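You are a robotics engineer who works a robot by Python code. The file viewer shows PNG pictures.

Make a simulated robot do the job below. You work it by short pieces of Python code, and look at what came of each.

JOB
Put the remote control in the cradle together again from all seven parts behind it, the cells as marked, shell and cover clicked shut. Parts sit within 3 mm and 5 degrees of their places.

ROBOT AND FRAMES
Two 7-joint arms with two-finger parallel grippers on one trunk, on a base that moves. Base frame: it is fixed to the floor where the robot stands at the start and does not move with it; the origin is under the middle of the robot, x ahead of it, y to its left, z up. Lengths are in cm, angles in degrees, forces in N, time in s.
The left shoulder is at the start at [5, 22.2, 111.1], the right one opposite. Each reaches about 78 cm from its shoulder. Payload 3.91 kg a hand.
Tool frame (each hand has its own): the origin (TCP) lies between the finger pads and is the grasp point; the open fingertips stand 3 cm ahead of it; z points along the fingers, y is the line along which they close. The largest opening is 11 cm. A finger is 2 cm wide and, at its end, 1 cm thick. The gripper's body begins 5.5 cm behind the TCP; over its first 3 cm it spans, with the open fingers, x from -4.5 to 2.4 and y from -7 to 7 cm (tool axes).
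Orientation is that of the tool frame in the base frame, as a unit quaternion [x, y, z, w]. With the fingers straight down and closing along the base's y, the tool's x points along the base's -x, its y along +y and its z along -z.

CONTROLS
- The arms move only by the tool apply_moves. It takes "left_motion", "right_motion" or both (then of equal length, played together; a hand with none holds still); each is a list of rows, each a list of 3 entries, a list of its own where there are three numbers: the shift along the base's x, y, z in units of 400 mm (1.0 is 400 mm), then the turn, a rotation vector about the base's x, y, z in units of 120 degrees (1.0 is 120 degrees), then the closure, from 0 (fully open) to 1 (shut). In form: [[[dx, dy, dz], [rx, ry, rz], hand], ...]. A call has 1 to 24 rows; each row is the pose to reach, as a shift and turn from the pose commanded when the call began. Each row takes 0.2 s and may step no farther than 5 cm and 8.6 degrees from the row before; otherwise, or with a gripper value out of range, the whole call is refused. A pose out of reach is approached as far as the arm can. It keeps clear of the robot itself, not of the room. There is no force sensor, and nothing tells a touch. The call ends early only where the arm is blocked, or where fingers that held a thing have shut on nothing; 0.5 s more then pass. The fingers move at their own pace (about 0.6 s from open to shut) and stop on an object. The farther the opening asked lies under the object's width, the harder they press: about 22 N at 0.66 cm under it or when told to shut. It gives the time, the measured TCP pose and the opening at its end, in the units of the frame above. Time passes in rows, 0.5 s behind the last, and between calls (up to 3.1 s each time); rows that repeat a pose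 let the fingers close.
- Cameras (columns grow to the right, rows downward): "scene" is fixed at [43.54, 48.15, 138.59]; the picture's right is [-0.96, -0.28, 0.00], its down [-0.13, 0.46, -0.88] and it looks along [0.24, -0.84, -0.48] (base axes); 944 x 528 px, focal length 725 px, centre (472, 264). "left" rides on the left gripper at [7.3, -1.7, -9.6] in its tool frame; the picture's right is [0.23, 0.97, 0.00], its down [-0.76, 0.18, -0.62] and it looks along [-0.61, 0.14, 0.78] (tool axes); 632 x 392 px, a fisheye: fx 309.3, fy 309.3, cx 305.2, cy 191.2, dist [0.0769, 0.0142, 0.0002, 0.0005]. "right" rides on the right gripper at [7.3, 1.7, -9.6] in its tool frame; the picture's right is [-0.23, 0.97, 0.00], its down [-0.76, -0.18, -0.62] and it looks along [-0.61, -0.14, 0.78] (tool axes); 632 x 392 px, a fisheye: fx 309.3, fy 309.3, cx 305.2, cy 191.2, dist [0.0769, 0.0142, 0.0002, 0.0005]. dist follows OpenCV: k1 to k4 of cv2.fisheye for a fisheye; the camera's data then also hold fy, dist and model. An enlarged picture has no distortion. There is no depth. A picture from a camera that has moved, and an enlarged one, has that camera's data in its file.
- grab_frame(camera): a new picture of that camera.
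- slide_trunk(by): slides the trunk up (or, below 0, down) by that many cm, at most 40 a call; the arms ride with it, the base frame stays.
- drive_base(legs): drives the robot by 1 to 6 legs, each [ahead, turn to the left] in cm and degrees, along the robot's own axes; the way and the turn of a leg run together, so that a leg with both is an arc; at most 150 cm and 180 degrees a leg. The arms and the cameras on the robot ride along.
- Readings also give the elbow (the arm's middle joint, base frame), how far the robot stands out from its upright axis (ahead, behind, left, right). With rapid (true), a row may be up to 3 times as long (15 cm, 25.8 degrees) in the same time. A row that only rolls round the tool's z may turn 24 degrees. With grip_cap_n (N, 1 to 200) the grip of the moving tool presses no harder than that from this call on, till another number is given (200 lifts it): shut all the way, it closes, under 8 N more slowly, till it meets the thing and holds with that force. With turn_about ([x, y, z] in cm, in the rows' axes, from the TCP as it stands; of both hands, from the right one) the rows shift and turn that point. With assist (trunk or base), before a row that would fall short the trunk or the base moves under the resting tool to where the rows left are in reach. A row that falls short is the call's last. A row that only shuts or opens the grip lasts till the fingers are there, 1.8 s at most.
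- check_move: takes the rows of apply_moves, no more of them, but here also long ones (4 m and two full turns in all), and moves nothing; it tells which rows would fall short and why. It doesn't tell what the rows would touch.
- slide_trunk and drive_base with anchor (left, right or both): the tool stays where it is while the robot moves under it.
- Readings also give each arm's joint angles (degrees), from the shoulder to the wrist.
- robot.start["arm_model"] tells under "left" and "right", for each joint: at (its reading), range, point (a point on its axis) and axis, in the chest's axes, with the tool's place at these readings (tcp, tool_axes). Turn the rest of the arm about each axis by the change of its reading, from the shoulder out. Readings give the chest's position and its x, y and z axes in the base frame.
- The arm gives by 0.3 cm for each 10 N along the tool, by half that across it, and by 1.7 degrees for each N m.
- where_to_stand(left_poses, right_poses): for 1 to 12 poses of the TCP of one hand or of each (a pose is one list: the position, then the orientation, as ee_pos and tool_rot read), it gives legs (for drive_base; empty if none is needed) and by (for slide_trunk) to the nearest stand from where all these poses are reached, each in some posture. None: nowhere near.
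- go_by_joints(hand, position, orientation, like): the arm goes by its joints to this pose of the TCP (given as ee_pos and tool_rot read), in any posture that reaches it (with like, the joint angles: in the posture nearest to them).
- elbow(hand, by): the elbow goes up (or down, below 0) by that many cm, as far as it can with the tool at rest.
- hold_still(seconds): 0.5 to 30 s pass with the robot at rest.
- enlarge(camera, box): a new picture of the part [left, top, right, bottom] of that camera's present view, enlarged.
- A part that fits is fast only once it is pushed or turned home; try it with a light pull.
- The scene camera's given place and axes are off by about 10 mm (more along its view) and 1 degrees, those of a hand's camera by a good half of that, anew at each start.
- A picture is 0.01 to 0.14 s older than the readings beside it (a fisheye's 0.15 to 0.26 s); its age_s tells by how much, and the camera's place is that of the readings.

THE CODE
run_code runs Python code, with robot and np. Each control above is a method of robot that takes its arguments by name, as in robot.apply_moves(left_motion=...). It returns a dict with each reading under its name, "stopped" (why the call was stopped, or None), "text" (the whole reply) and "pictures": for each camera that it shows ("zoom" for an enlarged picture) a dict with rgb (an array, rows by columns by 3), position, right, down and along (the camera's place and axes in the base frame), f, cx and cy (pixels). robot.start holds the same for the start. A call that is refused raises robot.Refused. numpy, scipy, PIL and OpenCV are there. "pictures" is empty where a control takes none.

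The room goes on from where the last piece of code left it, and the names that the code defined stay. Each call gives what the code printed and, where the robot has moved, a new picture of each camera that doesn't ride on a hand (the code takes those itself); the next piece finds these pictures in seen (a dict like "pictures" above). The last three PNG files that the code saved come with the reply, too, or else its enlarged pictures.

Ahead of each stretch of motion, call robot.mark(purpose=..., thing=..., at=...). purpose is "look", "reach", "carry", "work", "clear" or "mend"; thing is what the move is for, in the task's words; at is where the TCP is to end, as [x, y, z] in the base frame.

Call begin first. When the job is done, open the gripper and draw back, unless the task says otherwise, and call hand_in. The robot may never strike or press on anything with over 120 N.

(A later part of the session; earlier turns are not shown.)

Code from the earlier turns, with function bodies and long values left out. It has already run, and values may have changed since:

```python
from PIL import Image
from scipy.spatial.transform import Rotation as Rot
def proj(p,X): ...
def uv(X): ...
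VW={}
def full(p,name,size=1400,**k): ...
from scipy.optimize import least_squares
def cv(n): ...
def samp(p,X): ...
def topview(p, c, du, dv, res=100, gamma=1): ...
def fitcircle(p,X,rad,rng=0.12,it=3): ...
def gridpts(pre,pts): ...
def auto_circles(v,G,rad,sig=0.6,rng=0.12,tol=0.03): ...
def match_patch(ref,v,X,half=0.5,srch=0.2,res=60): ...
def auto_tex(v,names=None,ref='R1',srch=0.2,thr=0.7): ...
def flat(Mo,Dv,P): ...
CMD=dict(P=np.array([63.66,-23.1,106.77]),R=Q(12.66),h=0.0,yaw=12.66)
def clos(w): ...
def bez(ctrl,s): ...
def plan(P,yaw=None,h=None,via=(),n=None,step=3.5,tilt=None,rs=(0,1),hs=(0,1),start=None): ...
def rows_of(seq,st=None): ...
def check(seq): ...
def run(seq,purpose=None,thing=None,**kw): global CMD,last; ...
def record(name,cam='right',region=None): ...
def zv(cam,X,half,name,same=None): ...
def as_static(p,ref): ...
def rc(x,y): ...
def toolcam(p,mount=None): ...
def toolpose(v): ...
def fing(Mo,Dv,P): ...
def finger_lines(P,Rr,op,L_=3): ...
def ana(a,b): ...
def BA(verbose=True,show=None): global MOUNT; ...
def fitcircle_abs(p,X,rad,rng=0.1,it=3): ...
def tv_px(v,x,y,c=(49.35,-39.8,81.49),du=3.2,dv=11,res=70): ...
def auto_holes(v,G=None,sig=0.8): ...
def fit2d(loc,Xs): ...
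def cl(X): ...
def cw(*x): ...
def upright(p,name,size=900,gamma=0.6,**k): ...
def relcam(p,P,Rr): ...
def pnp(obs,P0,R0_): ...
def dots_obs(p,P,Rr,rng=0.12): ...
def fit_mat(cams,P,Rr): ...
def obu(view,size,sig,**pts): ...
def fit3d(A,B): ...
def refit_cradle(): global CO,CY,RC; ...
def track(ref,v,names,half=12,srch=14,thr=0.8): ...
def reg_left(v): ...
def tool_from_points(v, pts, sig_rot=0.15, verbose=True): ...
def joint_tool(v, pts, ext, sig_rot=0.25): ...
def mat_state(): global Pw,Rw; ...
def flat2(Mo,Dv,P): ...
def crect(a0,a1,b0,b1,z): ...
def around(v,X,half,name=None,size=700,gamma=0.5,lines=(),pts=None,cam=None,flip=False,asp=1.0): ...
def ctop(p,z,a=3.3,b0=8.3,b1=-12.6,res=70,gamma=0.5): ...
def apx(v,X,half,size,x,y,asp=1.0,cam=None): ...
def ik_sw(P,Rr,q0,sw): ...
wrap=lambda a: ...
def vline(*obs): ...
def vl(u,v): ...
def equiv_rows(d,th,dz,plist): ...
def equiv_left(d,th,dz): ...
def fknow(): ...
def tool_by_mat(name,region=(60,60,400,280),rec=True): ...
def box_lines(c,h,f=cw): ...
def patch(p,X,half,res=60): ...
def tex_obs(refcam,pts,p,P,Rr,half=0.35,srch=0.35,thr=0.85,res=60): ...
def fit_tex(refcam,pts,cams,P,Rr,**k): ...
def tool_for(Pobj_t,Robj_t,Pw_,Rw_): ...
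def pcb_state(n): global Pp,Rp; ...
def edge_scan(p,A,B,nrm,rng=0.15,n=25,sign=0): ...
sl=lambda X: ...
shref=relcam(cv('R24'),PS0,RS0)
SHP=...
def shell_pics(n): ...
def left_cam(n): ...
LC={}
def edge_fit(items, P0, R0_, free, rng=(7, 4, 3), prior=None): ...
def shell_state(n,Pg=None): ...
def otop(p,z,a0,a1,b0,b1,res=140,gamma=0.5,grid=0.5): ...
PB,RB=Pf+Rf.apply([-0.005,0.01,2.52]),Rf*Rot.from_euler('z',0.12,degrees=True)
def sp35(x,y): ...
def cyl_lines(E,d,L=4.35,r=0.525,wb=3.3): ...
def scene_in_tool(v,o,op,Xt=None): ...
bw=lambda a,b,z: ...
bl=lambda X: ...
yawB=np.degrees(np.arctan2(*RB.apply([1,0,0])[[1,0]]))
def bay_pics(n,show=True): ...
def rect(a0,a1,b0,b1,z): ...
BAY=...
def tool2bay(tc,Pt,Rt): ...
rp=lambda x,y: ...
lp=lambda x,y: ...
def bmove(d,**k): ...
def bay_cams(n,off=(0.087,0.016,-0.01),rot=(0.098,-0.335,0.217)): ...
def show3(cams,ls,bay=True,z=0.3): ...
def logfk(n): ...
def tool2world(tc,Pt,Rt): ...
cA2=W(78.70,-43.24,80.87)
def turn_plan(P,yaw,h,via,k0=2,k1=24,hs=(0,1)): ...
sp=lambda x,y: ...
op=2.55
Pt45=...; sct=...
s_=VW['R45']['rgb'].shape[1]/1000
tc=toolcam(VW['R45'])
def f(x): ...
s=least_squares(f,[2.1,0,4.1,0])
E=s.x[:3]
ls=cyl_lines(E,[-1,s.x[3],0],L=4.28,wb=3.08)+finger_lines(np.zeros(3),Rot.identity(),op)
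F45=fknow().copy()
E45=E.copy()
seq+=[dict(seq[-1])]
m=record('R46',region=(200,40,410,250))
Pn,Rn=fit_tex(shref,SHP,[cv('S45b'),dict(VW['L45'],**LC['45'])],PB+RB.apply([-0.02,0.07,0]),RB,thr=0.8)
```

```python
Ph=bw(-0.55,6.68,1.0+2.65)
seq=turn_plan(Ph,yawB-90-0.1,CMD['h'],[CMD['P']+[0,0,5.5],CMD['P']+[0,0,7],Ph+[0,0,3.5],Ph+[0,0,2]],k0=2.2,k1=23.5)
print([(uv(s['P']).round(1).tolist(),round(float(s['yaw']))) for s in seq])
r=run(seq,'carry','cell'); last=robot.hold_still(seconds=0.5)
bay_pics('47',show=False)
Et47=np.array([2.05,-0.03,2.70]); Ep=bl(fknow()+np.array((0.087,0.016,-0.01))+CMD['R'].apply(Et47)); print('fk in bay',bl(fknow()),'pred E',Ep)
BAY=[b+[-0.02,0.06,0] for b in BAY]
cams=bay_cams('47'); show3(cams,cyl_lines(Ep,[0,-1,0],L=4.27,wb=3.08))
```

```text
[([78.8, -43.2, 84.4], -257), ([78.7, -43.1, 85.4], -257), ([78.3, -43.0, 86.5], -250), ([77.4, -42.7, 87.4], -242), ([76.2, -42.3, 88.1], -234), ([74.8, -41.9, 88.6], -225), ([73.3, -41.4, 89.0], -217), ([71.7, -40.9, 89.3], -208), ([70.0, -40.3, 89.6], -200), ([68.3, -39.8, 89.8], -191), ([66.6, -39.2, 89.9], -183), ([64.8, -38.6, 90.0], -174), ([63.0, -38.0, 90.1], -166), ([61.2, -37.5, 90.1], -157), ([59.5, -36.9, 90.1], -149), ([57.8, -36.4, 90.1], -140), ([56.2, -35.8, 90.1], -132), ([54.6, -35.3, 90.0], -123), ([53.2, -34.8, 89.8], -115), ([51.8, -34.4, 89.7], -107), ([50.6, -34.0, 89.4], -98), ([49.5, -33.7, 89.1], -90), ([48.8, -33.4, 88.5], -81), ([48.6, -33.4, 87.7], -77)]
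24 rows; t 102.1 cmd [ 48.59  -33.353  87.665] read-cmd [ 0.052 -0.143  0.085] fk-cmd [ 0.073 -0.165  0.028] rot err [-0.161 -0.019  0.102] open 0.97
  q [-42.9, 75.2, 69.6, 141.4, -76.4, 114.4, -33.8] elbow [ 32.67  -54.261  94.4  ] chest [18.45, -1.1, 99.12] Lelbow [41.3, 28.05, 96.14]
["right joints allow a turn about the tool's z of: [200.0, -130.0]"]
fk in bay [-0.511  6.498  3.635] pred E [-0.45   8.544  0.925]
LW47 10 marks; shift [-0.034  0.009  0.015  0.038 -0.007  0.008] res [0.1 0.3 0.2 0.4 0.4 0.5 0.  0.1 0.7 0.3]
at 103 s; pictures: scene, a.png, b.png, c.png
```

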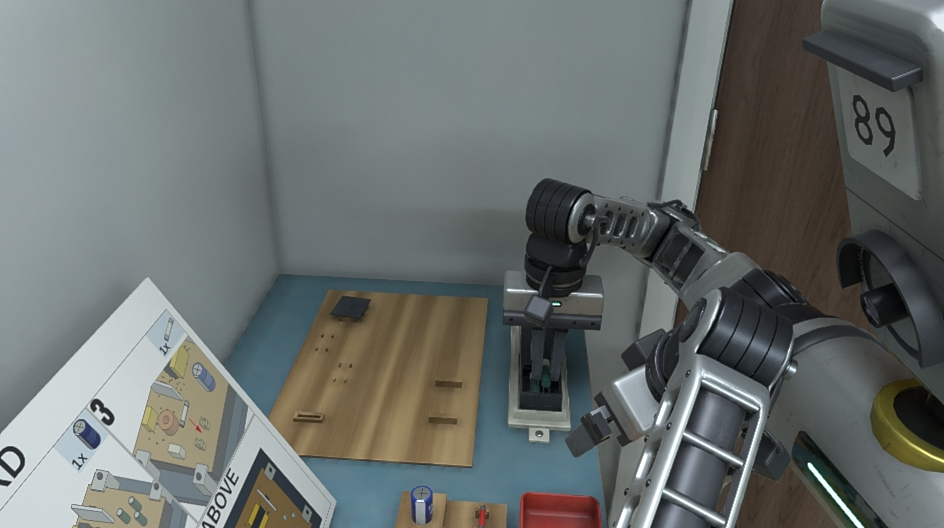

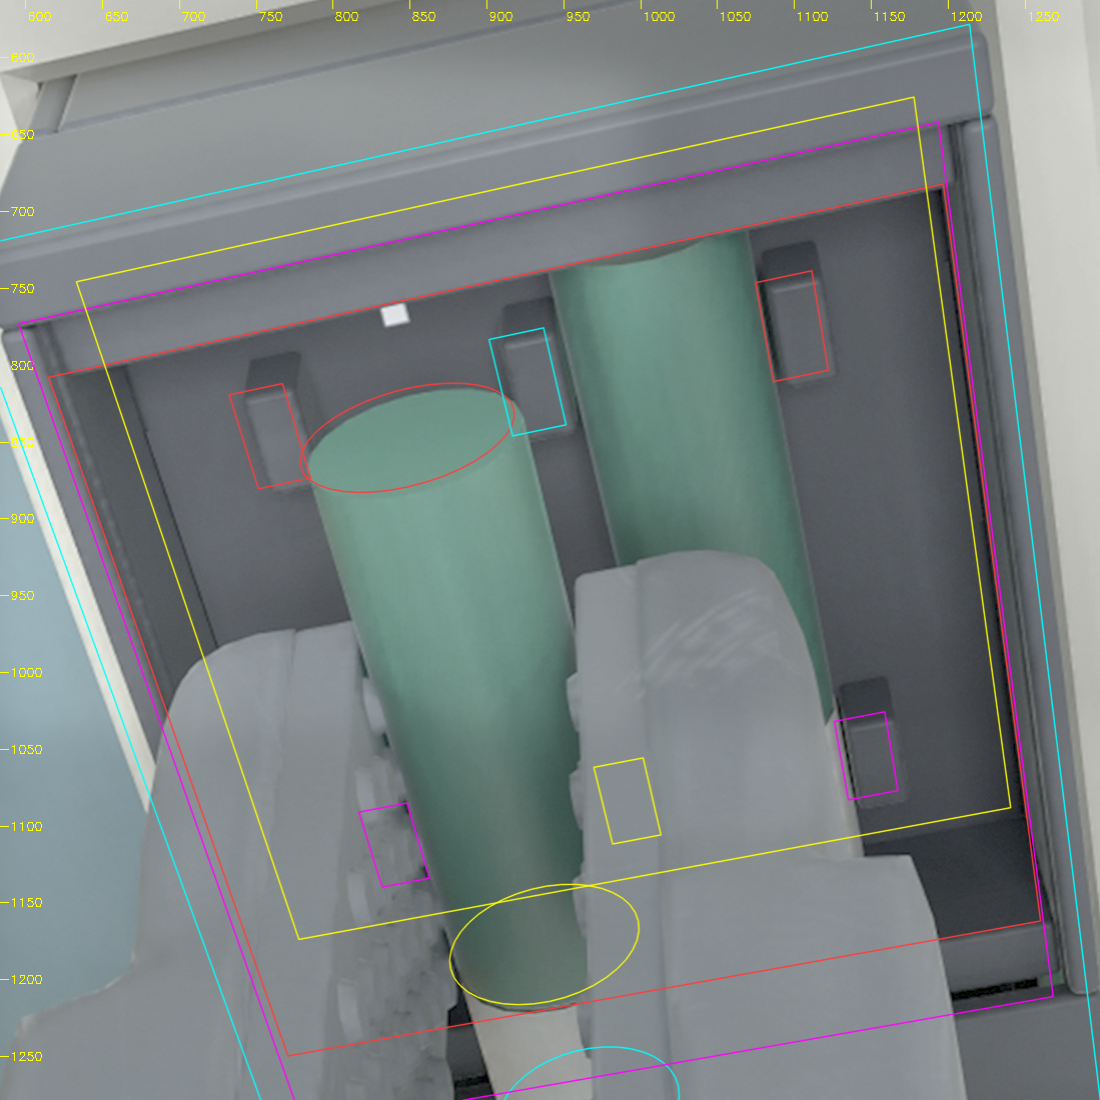

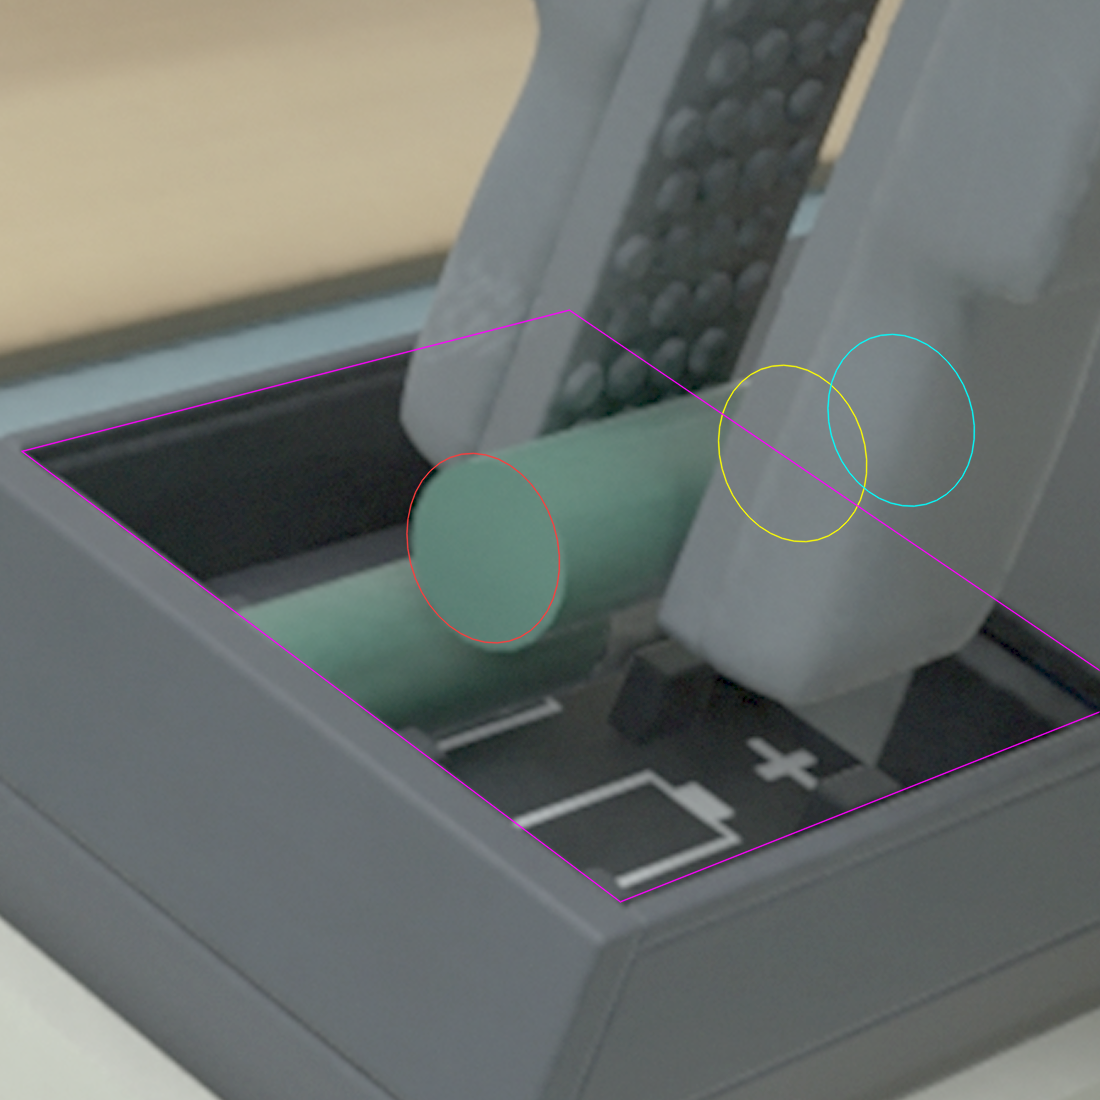

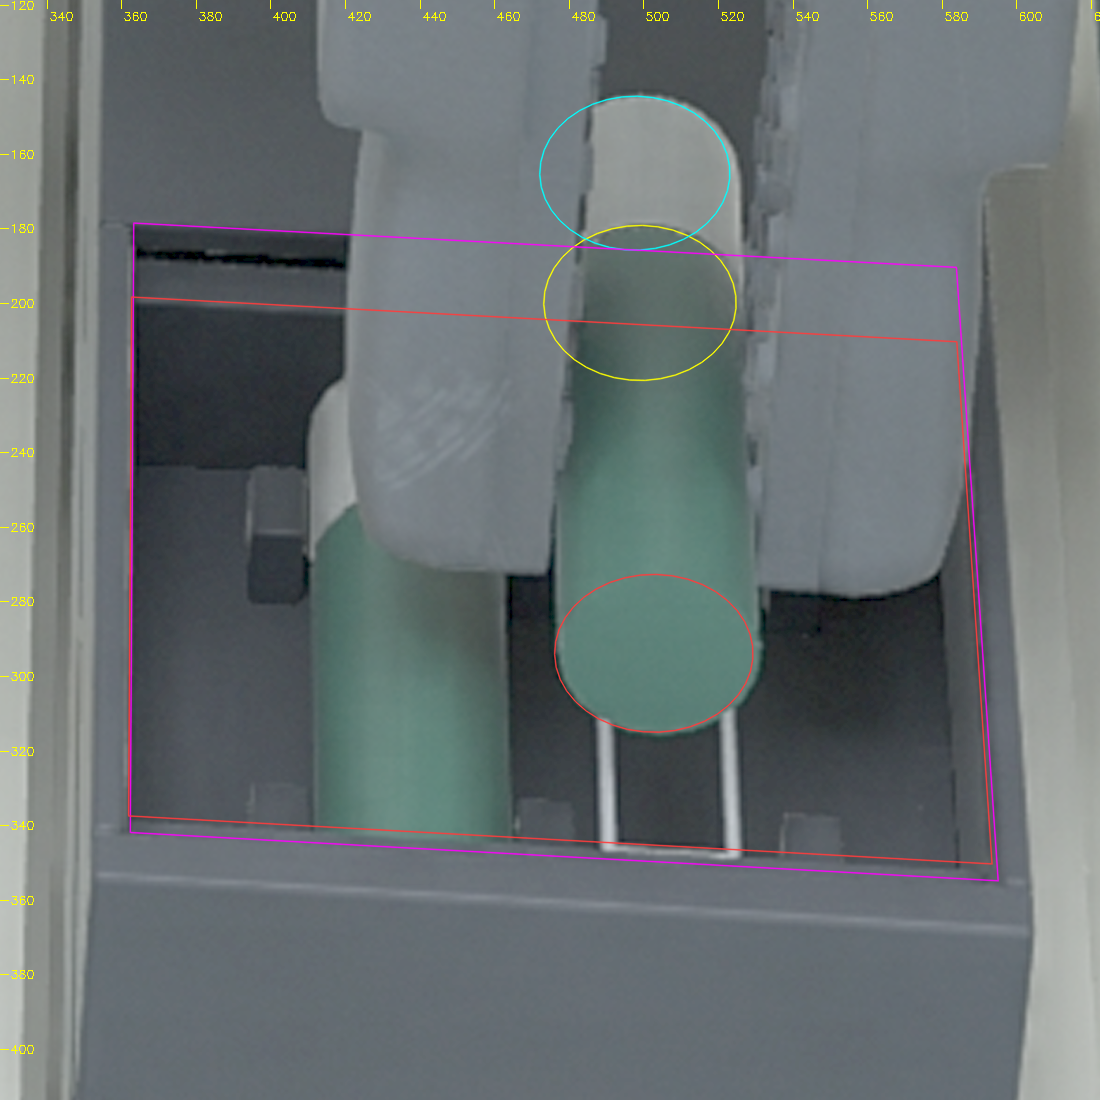

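```python
F47=bl(fknow()); E47=np.array([-0.49,8.535,0.91])
seq=bmove([-0.04,0.065,-0.93],n=4); seq+=[dict(seq[-1])]*2
r=run(seq,'carry','cell')
bay_pics('48',show=False); Ep=E47+bl(fknow())-F47; print('fk in bay',bl(fknow()),'pred E',Ep)
cams=bay_cams('48',off=(0.01,0,-0.01)); show3(cams,cyl_lines(Ep,[0,-1,0],L=4.27,wb=3.08))
```

```text
6 rows; t 104.0 cmd [ 48.549 -33.289  86.735] read-cmd [ 0.061 -0.211  0.095] fk-cmd [ 0.021 -0.24   0.122] rot err [-0.214 -0.269  0.031] open 0.94
  q [-43.5, 74.1, 68.4, 142.2, -78.3, 113.6, -34.4] elbow [ 32.553 -54.235  94.25 ] chest [18.44, -1.1, 99.12] Lelbow [41.3, 28.05, 96.14]
["right joints allow a turn about the tool's z of: [200.0, -130.0]"]
fk in bay [-0.573  6.505  2.842] pred E [-0.551  8.542  0.117]
LW48 10 marks; shift [-0.025  0.018  0.013  0.037  0.    -0.008] res [0.2 0.3 0.2 0.2 0.2 0.5 0.  0.1 0.4 0.2]
at 104 s; pictures: scene, a.png, b.png, c.png
```

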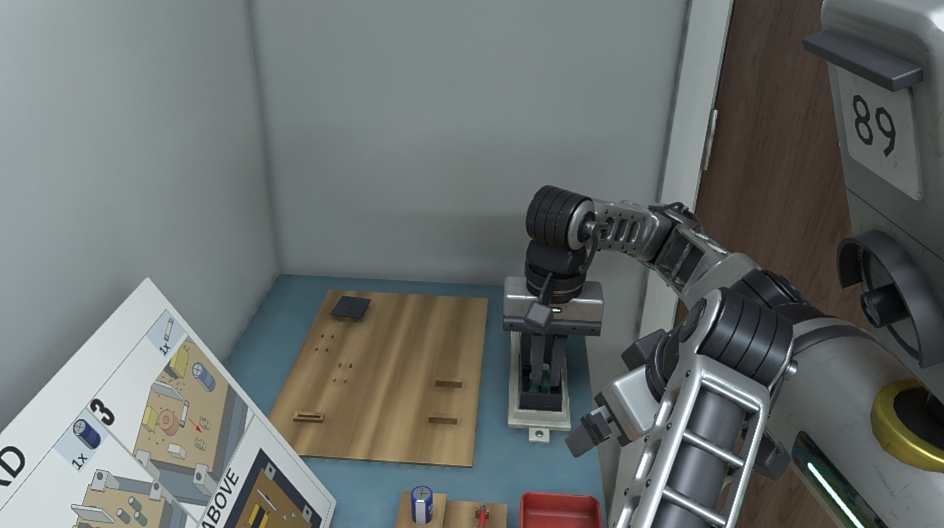

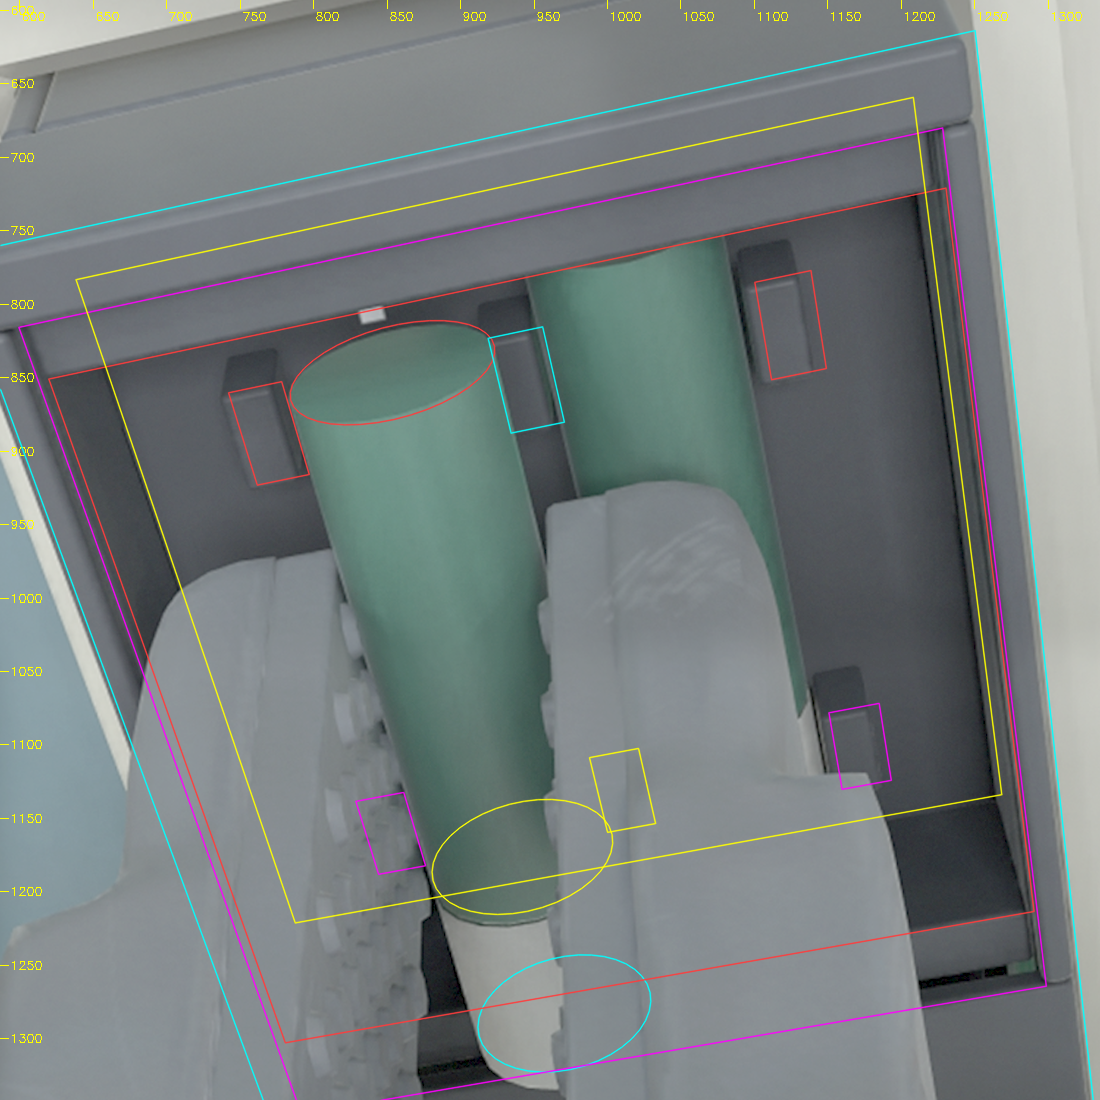

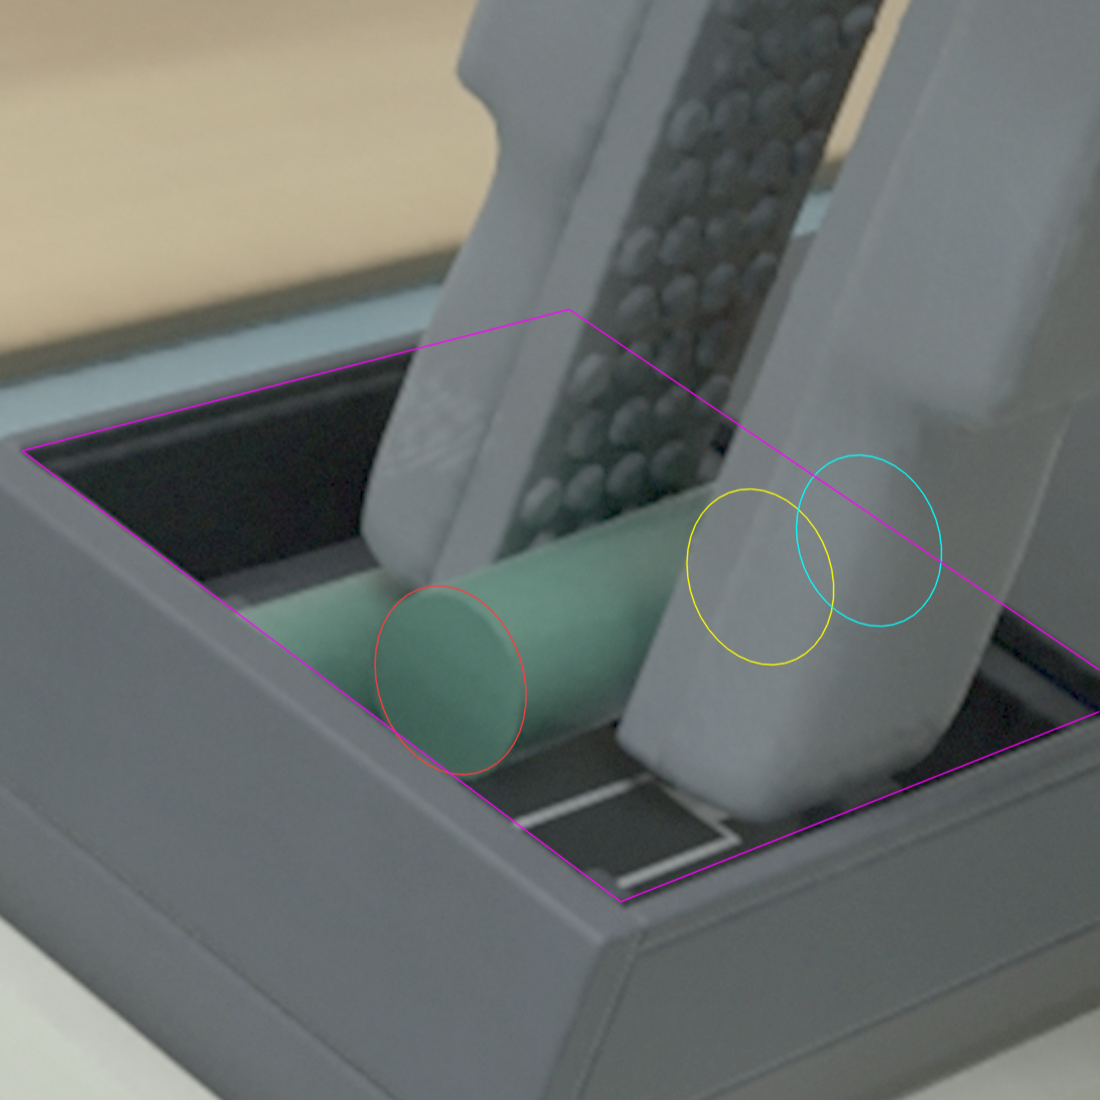

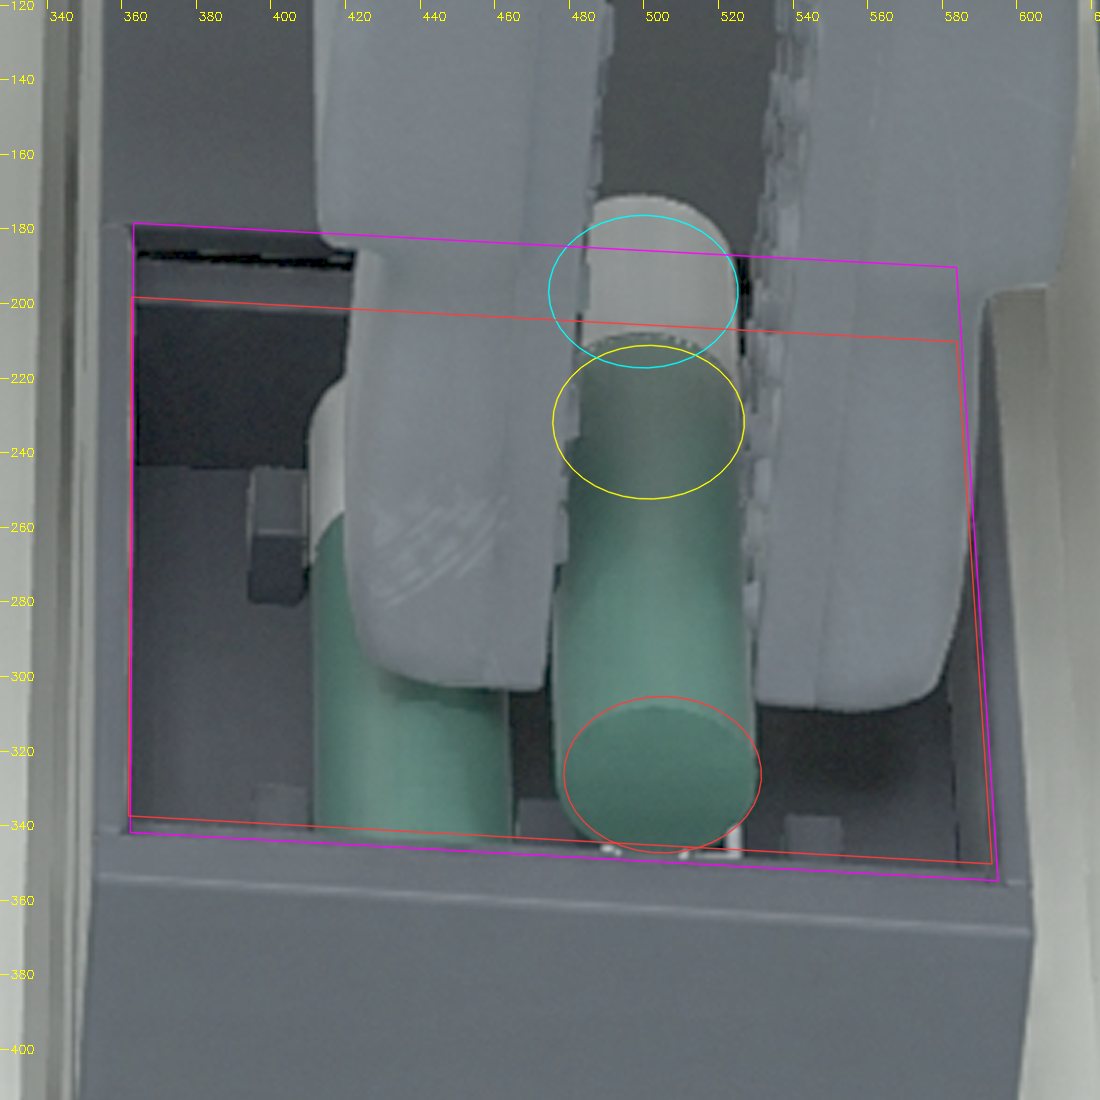

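```python
s1=bmove([-0.09,0.14,0.03],n=2); s1+=[dict(s1[-1])]
s2=plan(s1[-1]['P']+RB.apply([0,0,-0.2]),n=2,start=s1[-1]); s2+=[dict(s2[-1])]*2
r=run(s1+s2,'carry','cell')
bay_pics('49',show=False); Ep=E47+bl(fknow())-F47+[0.04,0,-0.05]; print('fk in bay',bl(fknow()),'pred E',Ep)
cams=bay_cams('49',off=(0.06,0,-0.01)); show3(cams,cyl_lines(Ep,[0,-1,0.042],L=4.27,wb=3.08))
```

```text
7 rows; t 105.5 cmd [ 48.457 -33.15   86.565] read-cmd [ 0.054 -0.195  0.095] fk-cmd [ 0.046 -0.28   0.143] rot err [-0.034 -0.412 -0.22 ] open 0.94
  q [-43.5, 73.8, 68.2, 142.6, -78.6, 113.3, -34.1] elbow [ 32.515 -54.176  93.67 ] chest [18.43, -1.09, 99.12] Lelbow [41.3, 28.05, 96.14]
["right joints allow a turn about the tool's z of: [200.0, -130.0]"]
fk in bay [-0.638  6.604  2.693] pred E [-0.577  8.641 -0.082]
LW49 10 marks; shift [-0.046  0.01   0.02   0.04  -0.03   0.008] res [0.5 0.1 0.3 0.9 0.3 0.2 0.1 0.  0.6 0.1]
at 106 s; pictures: scene, a.png, b.png, c.png
```

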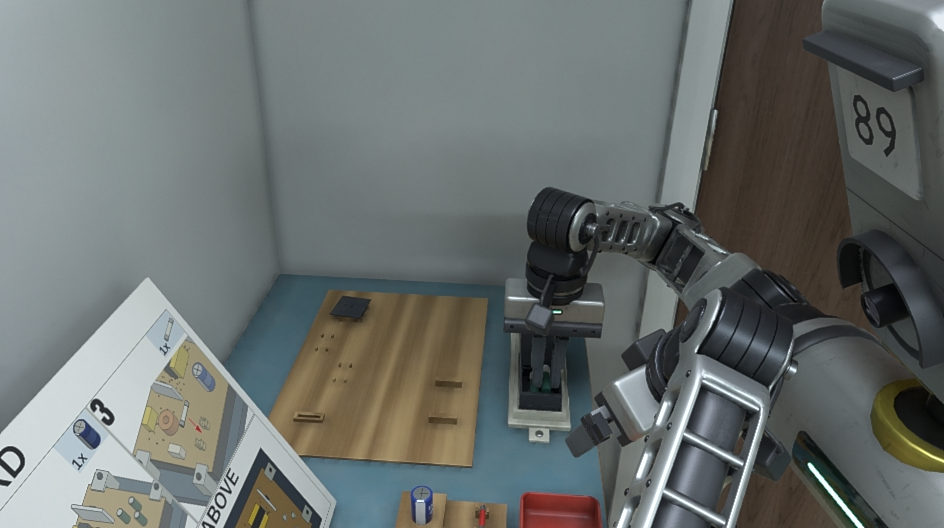

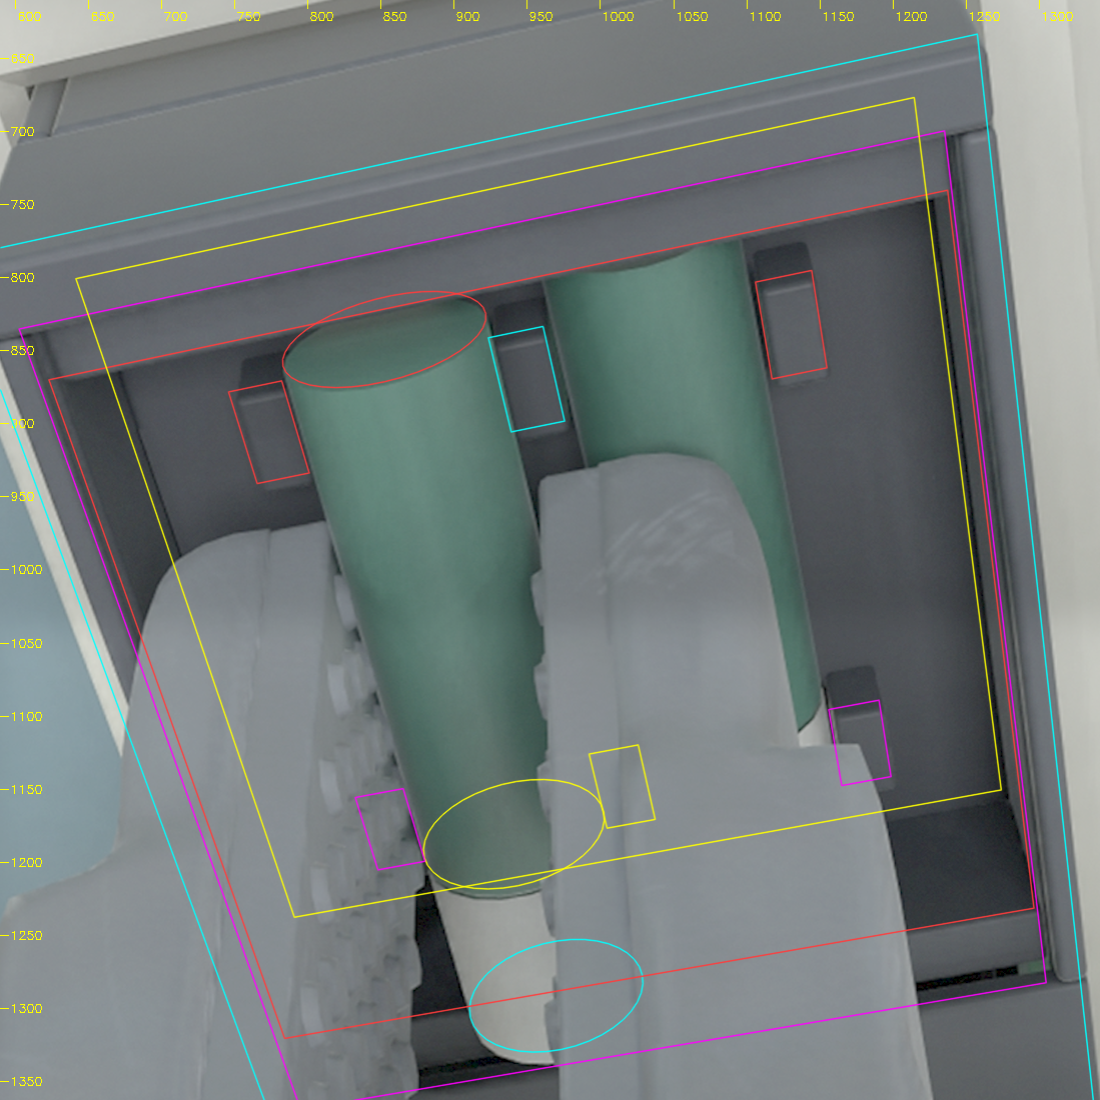

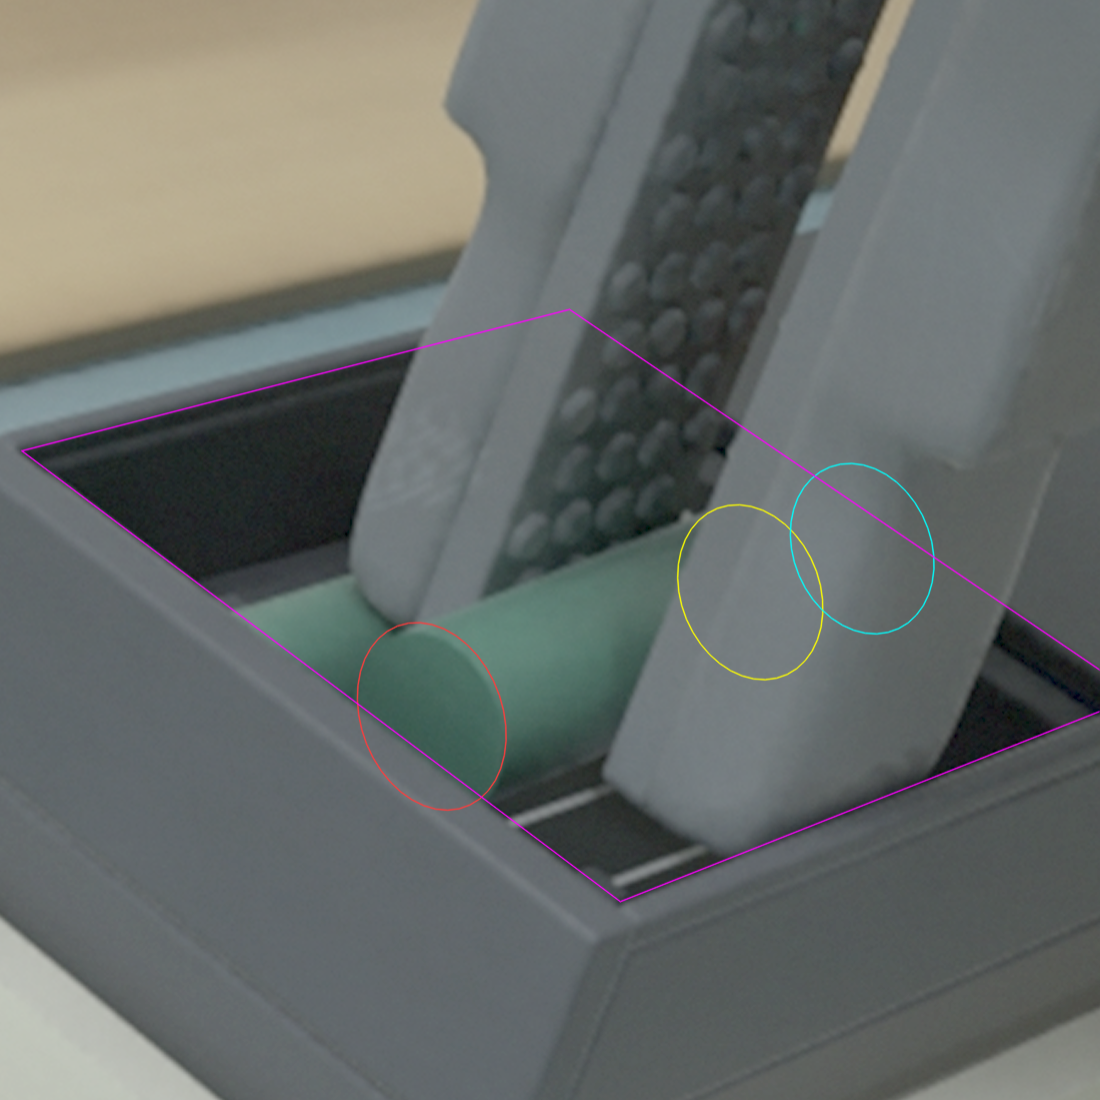

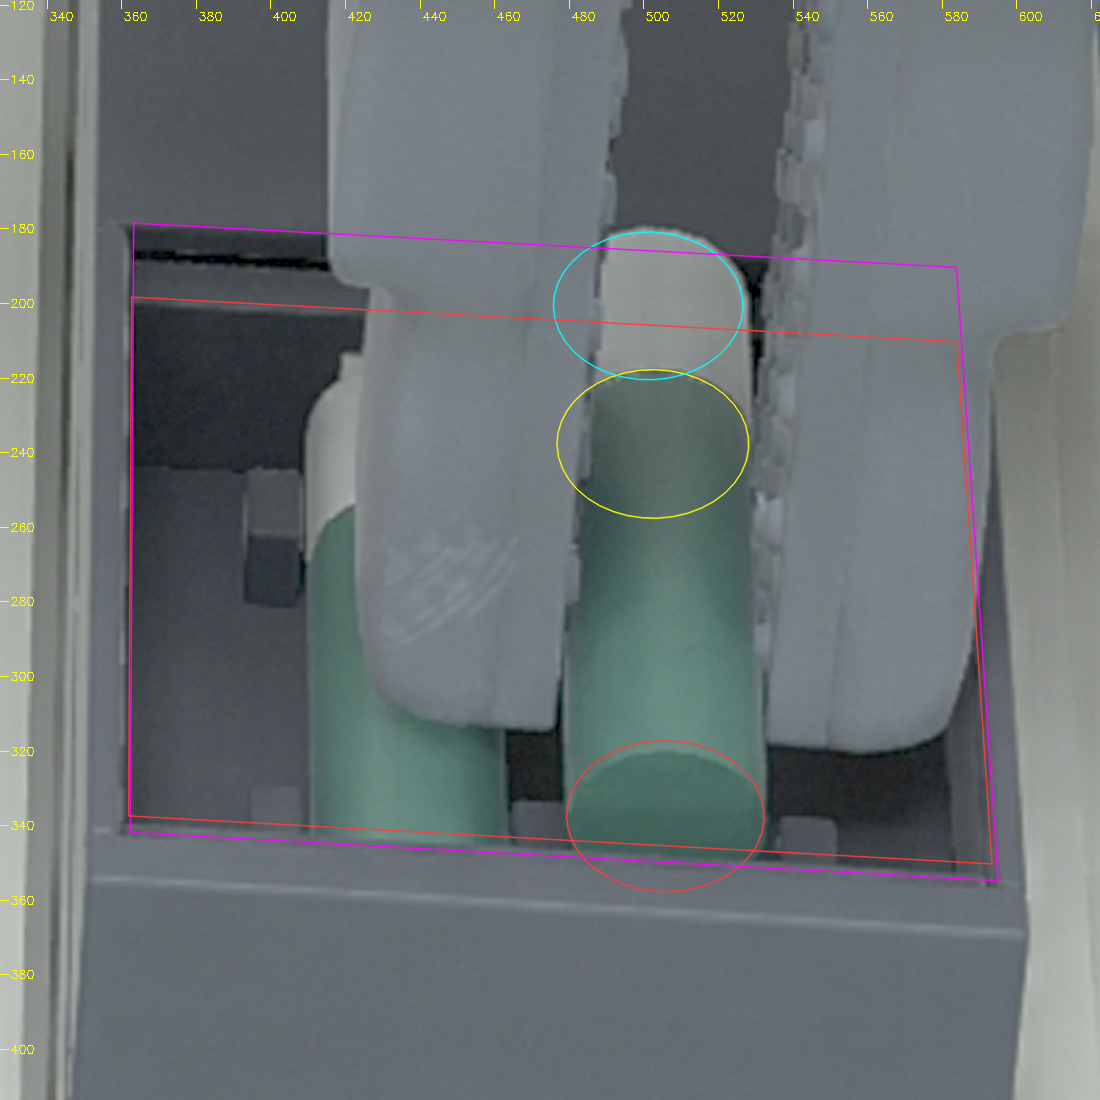

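```python
r=run([dict(CMD,h=clos(1.38))]*4,'clear','cell')
bay_pics('50',show=False); print('fk in bay',bl(fknow()))
cams=bay_cams('50',off=(0.04,0,-0.01)); show3(cams,cyl_lines(np.array([-0.71,8.62,-0.42]),[0,-1,0],L=4.27,wb=3.08))
```

```text
4 rows; t 106.5 cmd [ 48.457 -33.15   86.565] read-cmd [ 0.066 -0.187  0.085] fk-cmd [ 0.085 -0.266  0.135] rot err [ 0.003 -0.734  0.353] open 1.27
  q [-43.5, 73.8, 68.2, 142.7, -78.8, 113.2, -34.6] elbow [ 32.227 -54.369  93.92 ] chest [18.42, -1.1, 99.12] Lelbow [41.3, 28.05, 96.14]
["right joints allow a turn about the tool's z of: [200.0, -130.0]"]
fk in bay [-0.599  6.618  2.685]
LW50 10 marks; shift [-0.035  0.024  0.023  0.033  0.003 -0.014] res [0.1 0.3 0.2 0.2 0.2 0.2 0.1 0.2 0.3 0.2]
at 107 s; pictures: scene, a.png, b.png, c.png
```

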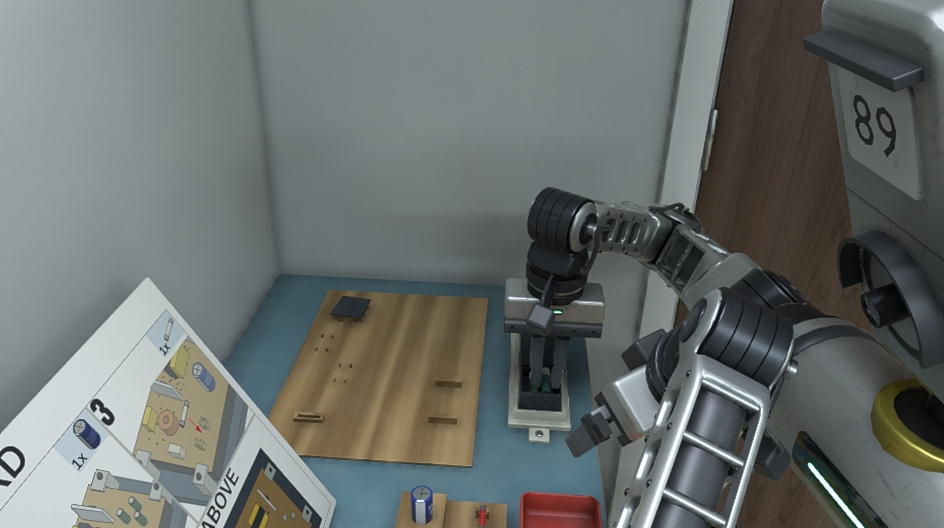

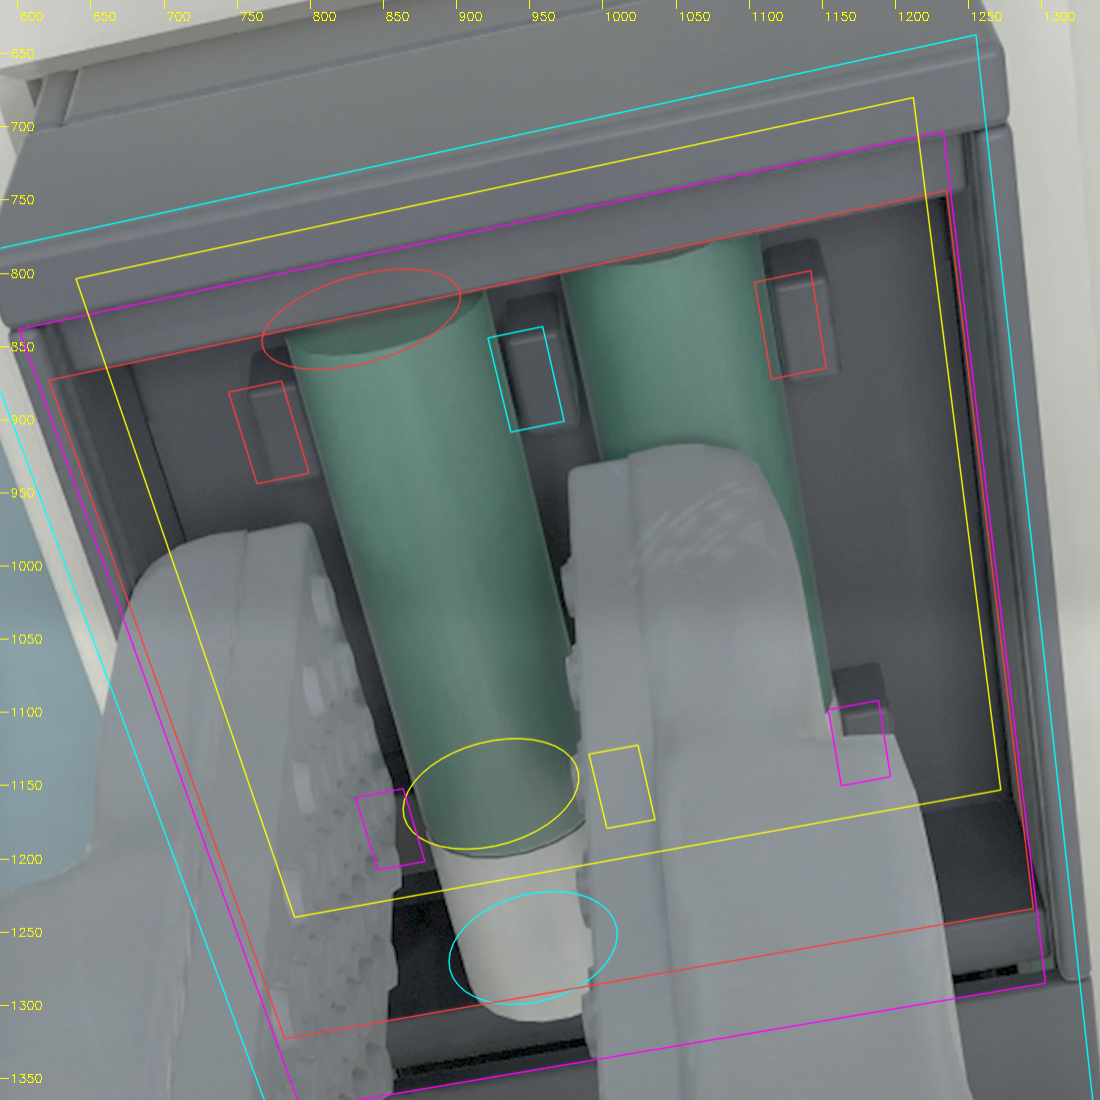

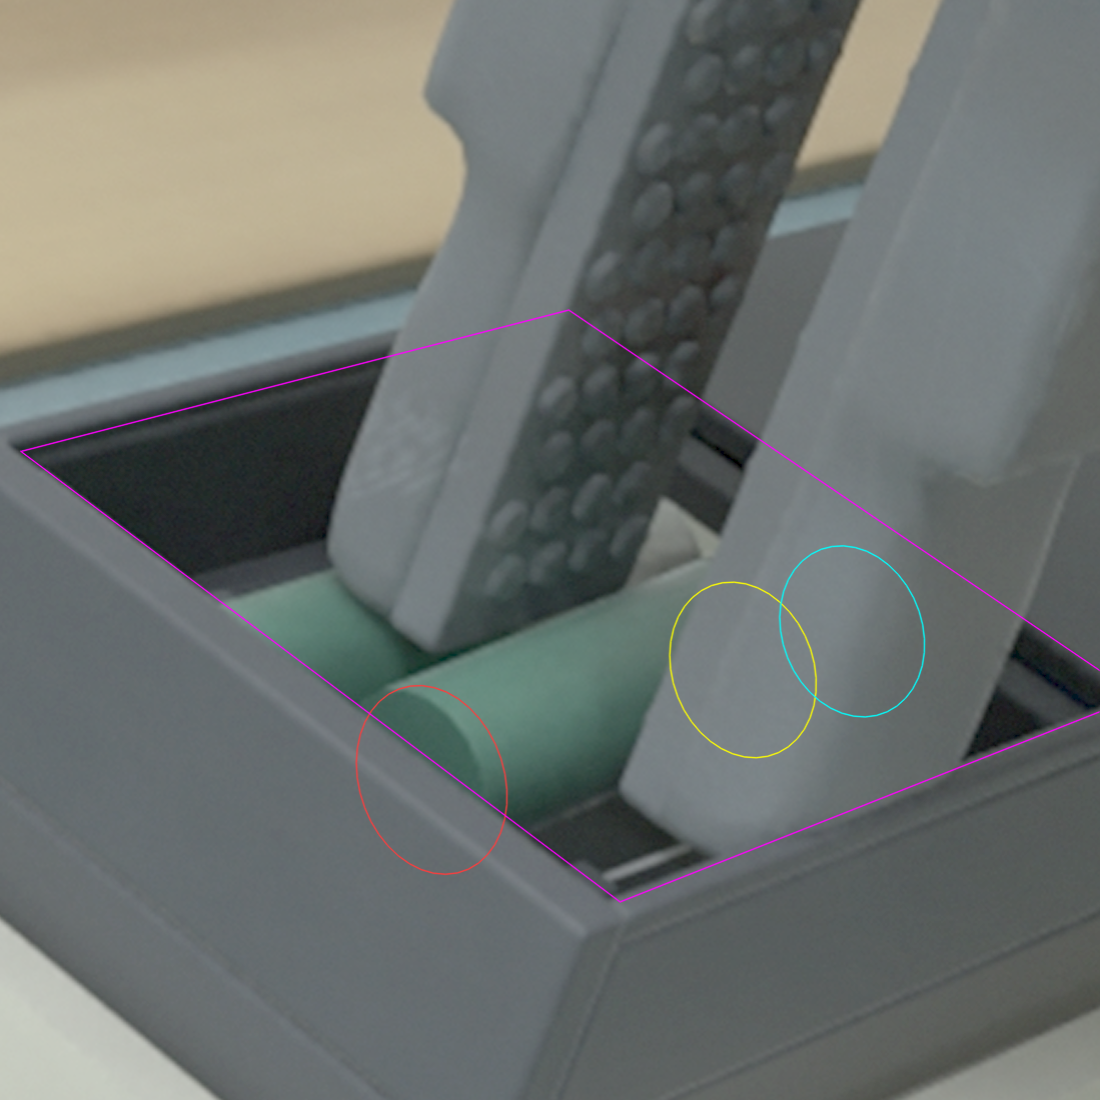

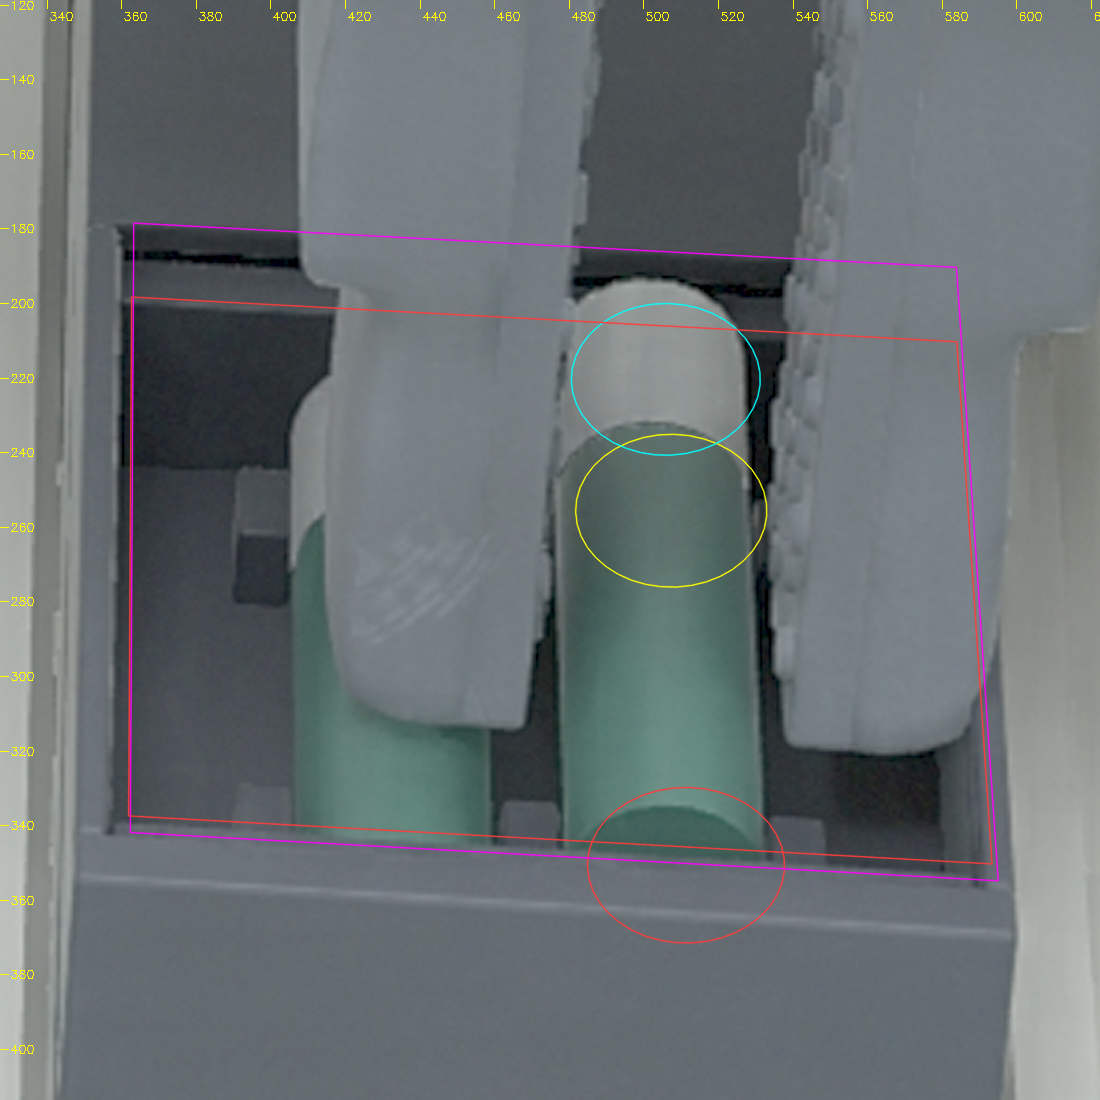

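```python
s1=bmove([0.0,-0.05,0.8],n=2)
s2=plan(s1[-1]['P']+RB.apply([-0.0,-0.15,0.03]),h=1.0,n=2,hs=(0.5,0.9),start=s1[-1]); s2+=[dict(s2[-1])]
s3=plan(s2[-1]['P']+RB.apply([0,0,-1.2]),n=4,start=s2[-1]); s3+=[dict(s3[-1])]*2
r=run(s1+s2+s3,'work','cell',grip_cap_n=15)
bay_pics('51',show=False); print('fk in bay',bl(fknow()),'tip z',bl(fknow())[2]-3.03,'cmd tip',bl(CMD['P'])[2]-3.03)
cams=bay_cams('51',off=(0.0,0,0)); show3(cams,cyl_lines(np.array([-0.62,8.66,-0.875]),[0,-1,0],L=4.27,wb=3.08))
```

```text
11 rows; t 109.5 cmd [ 48.46  -33.35   86.195] read-cmd [-0.06  -0.267  0.485] fk-cmd [ 0.01  -0.267  0.424] rot err [ 0.093 -0.805  0.353] open 0.01
  q [-43.1, 73.2, 67.9, 142.7, -79.1, 113.7, -35.2] elbow [ 31.969 -54.097  93.52 ] chest [18.41, -1.08, 99.01] Lelbow [41.3, 28.05, 96.14]
["right joints allow a turn about the tool's z of: [200.0, -130.0]"]
fk in bay [-0.674  6.418  2.604] tip z -0.4263514091589098 cmd tip -0.8500000000000068
LW51 11 marks; shift [-0.069  0.027  0.031  0.034 -0.011 -0.014] res [0.1 0.2 0.3 0.6 0.3 0.3 0.2 0.2 0.2 0.5 0.2]
at 110 s; pictures: scene, a.png, b.png, c.png
```

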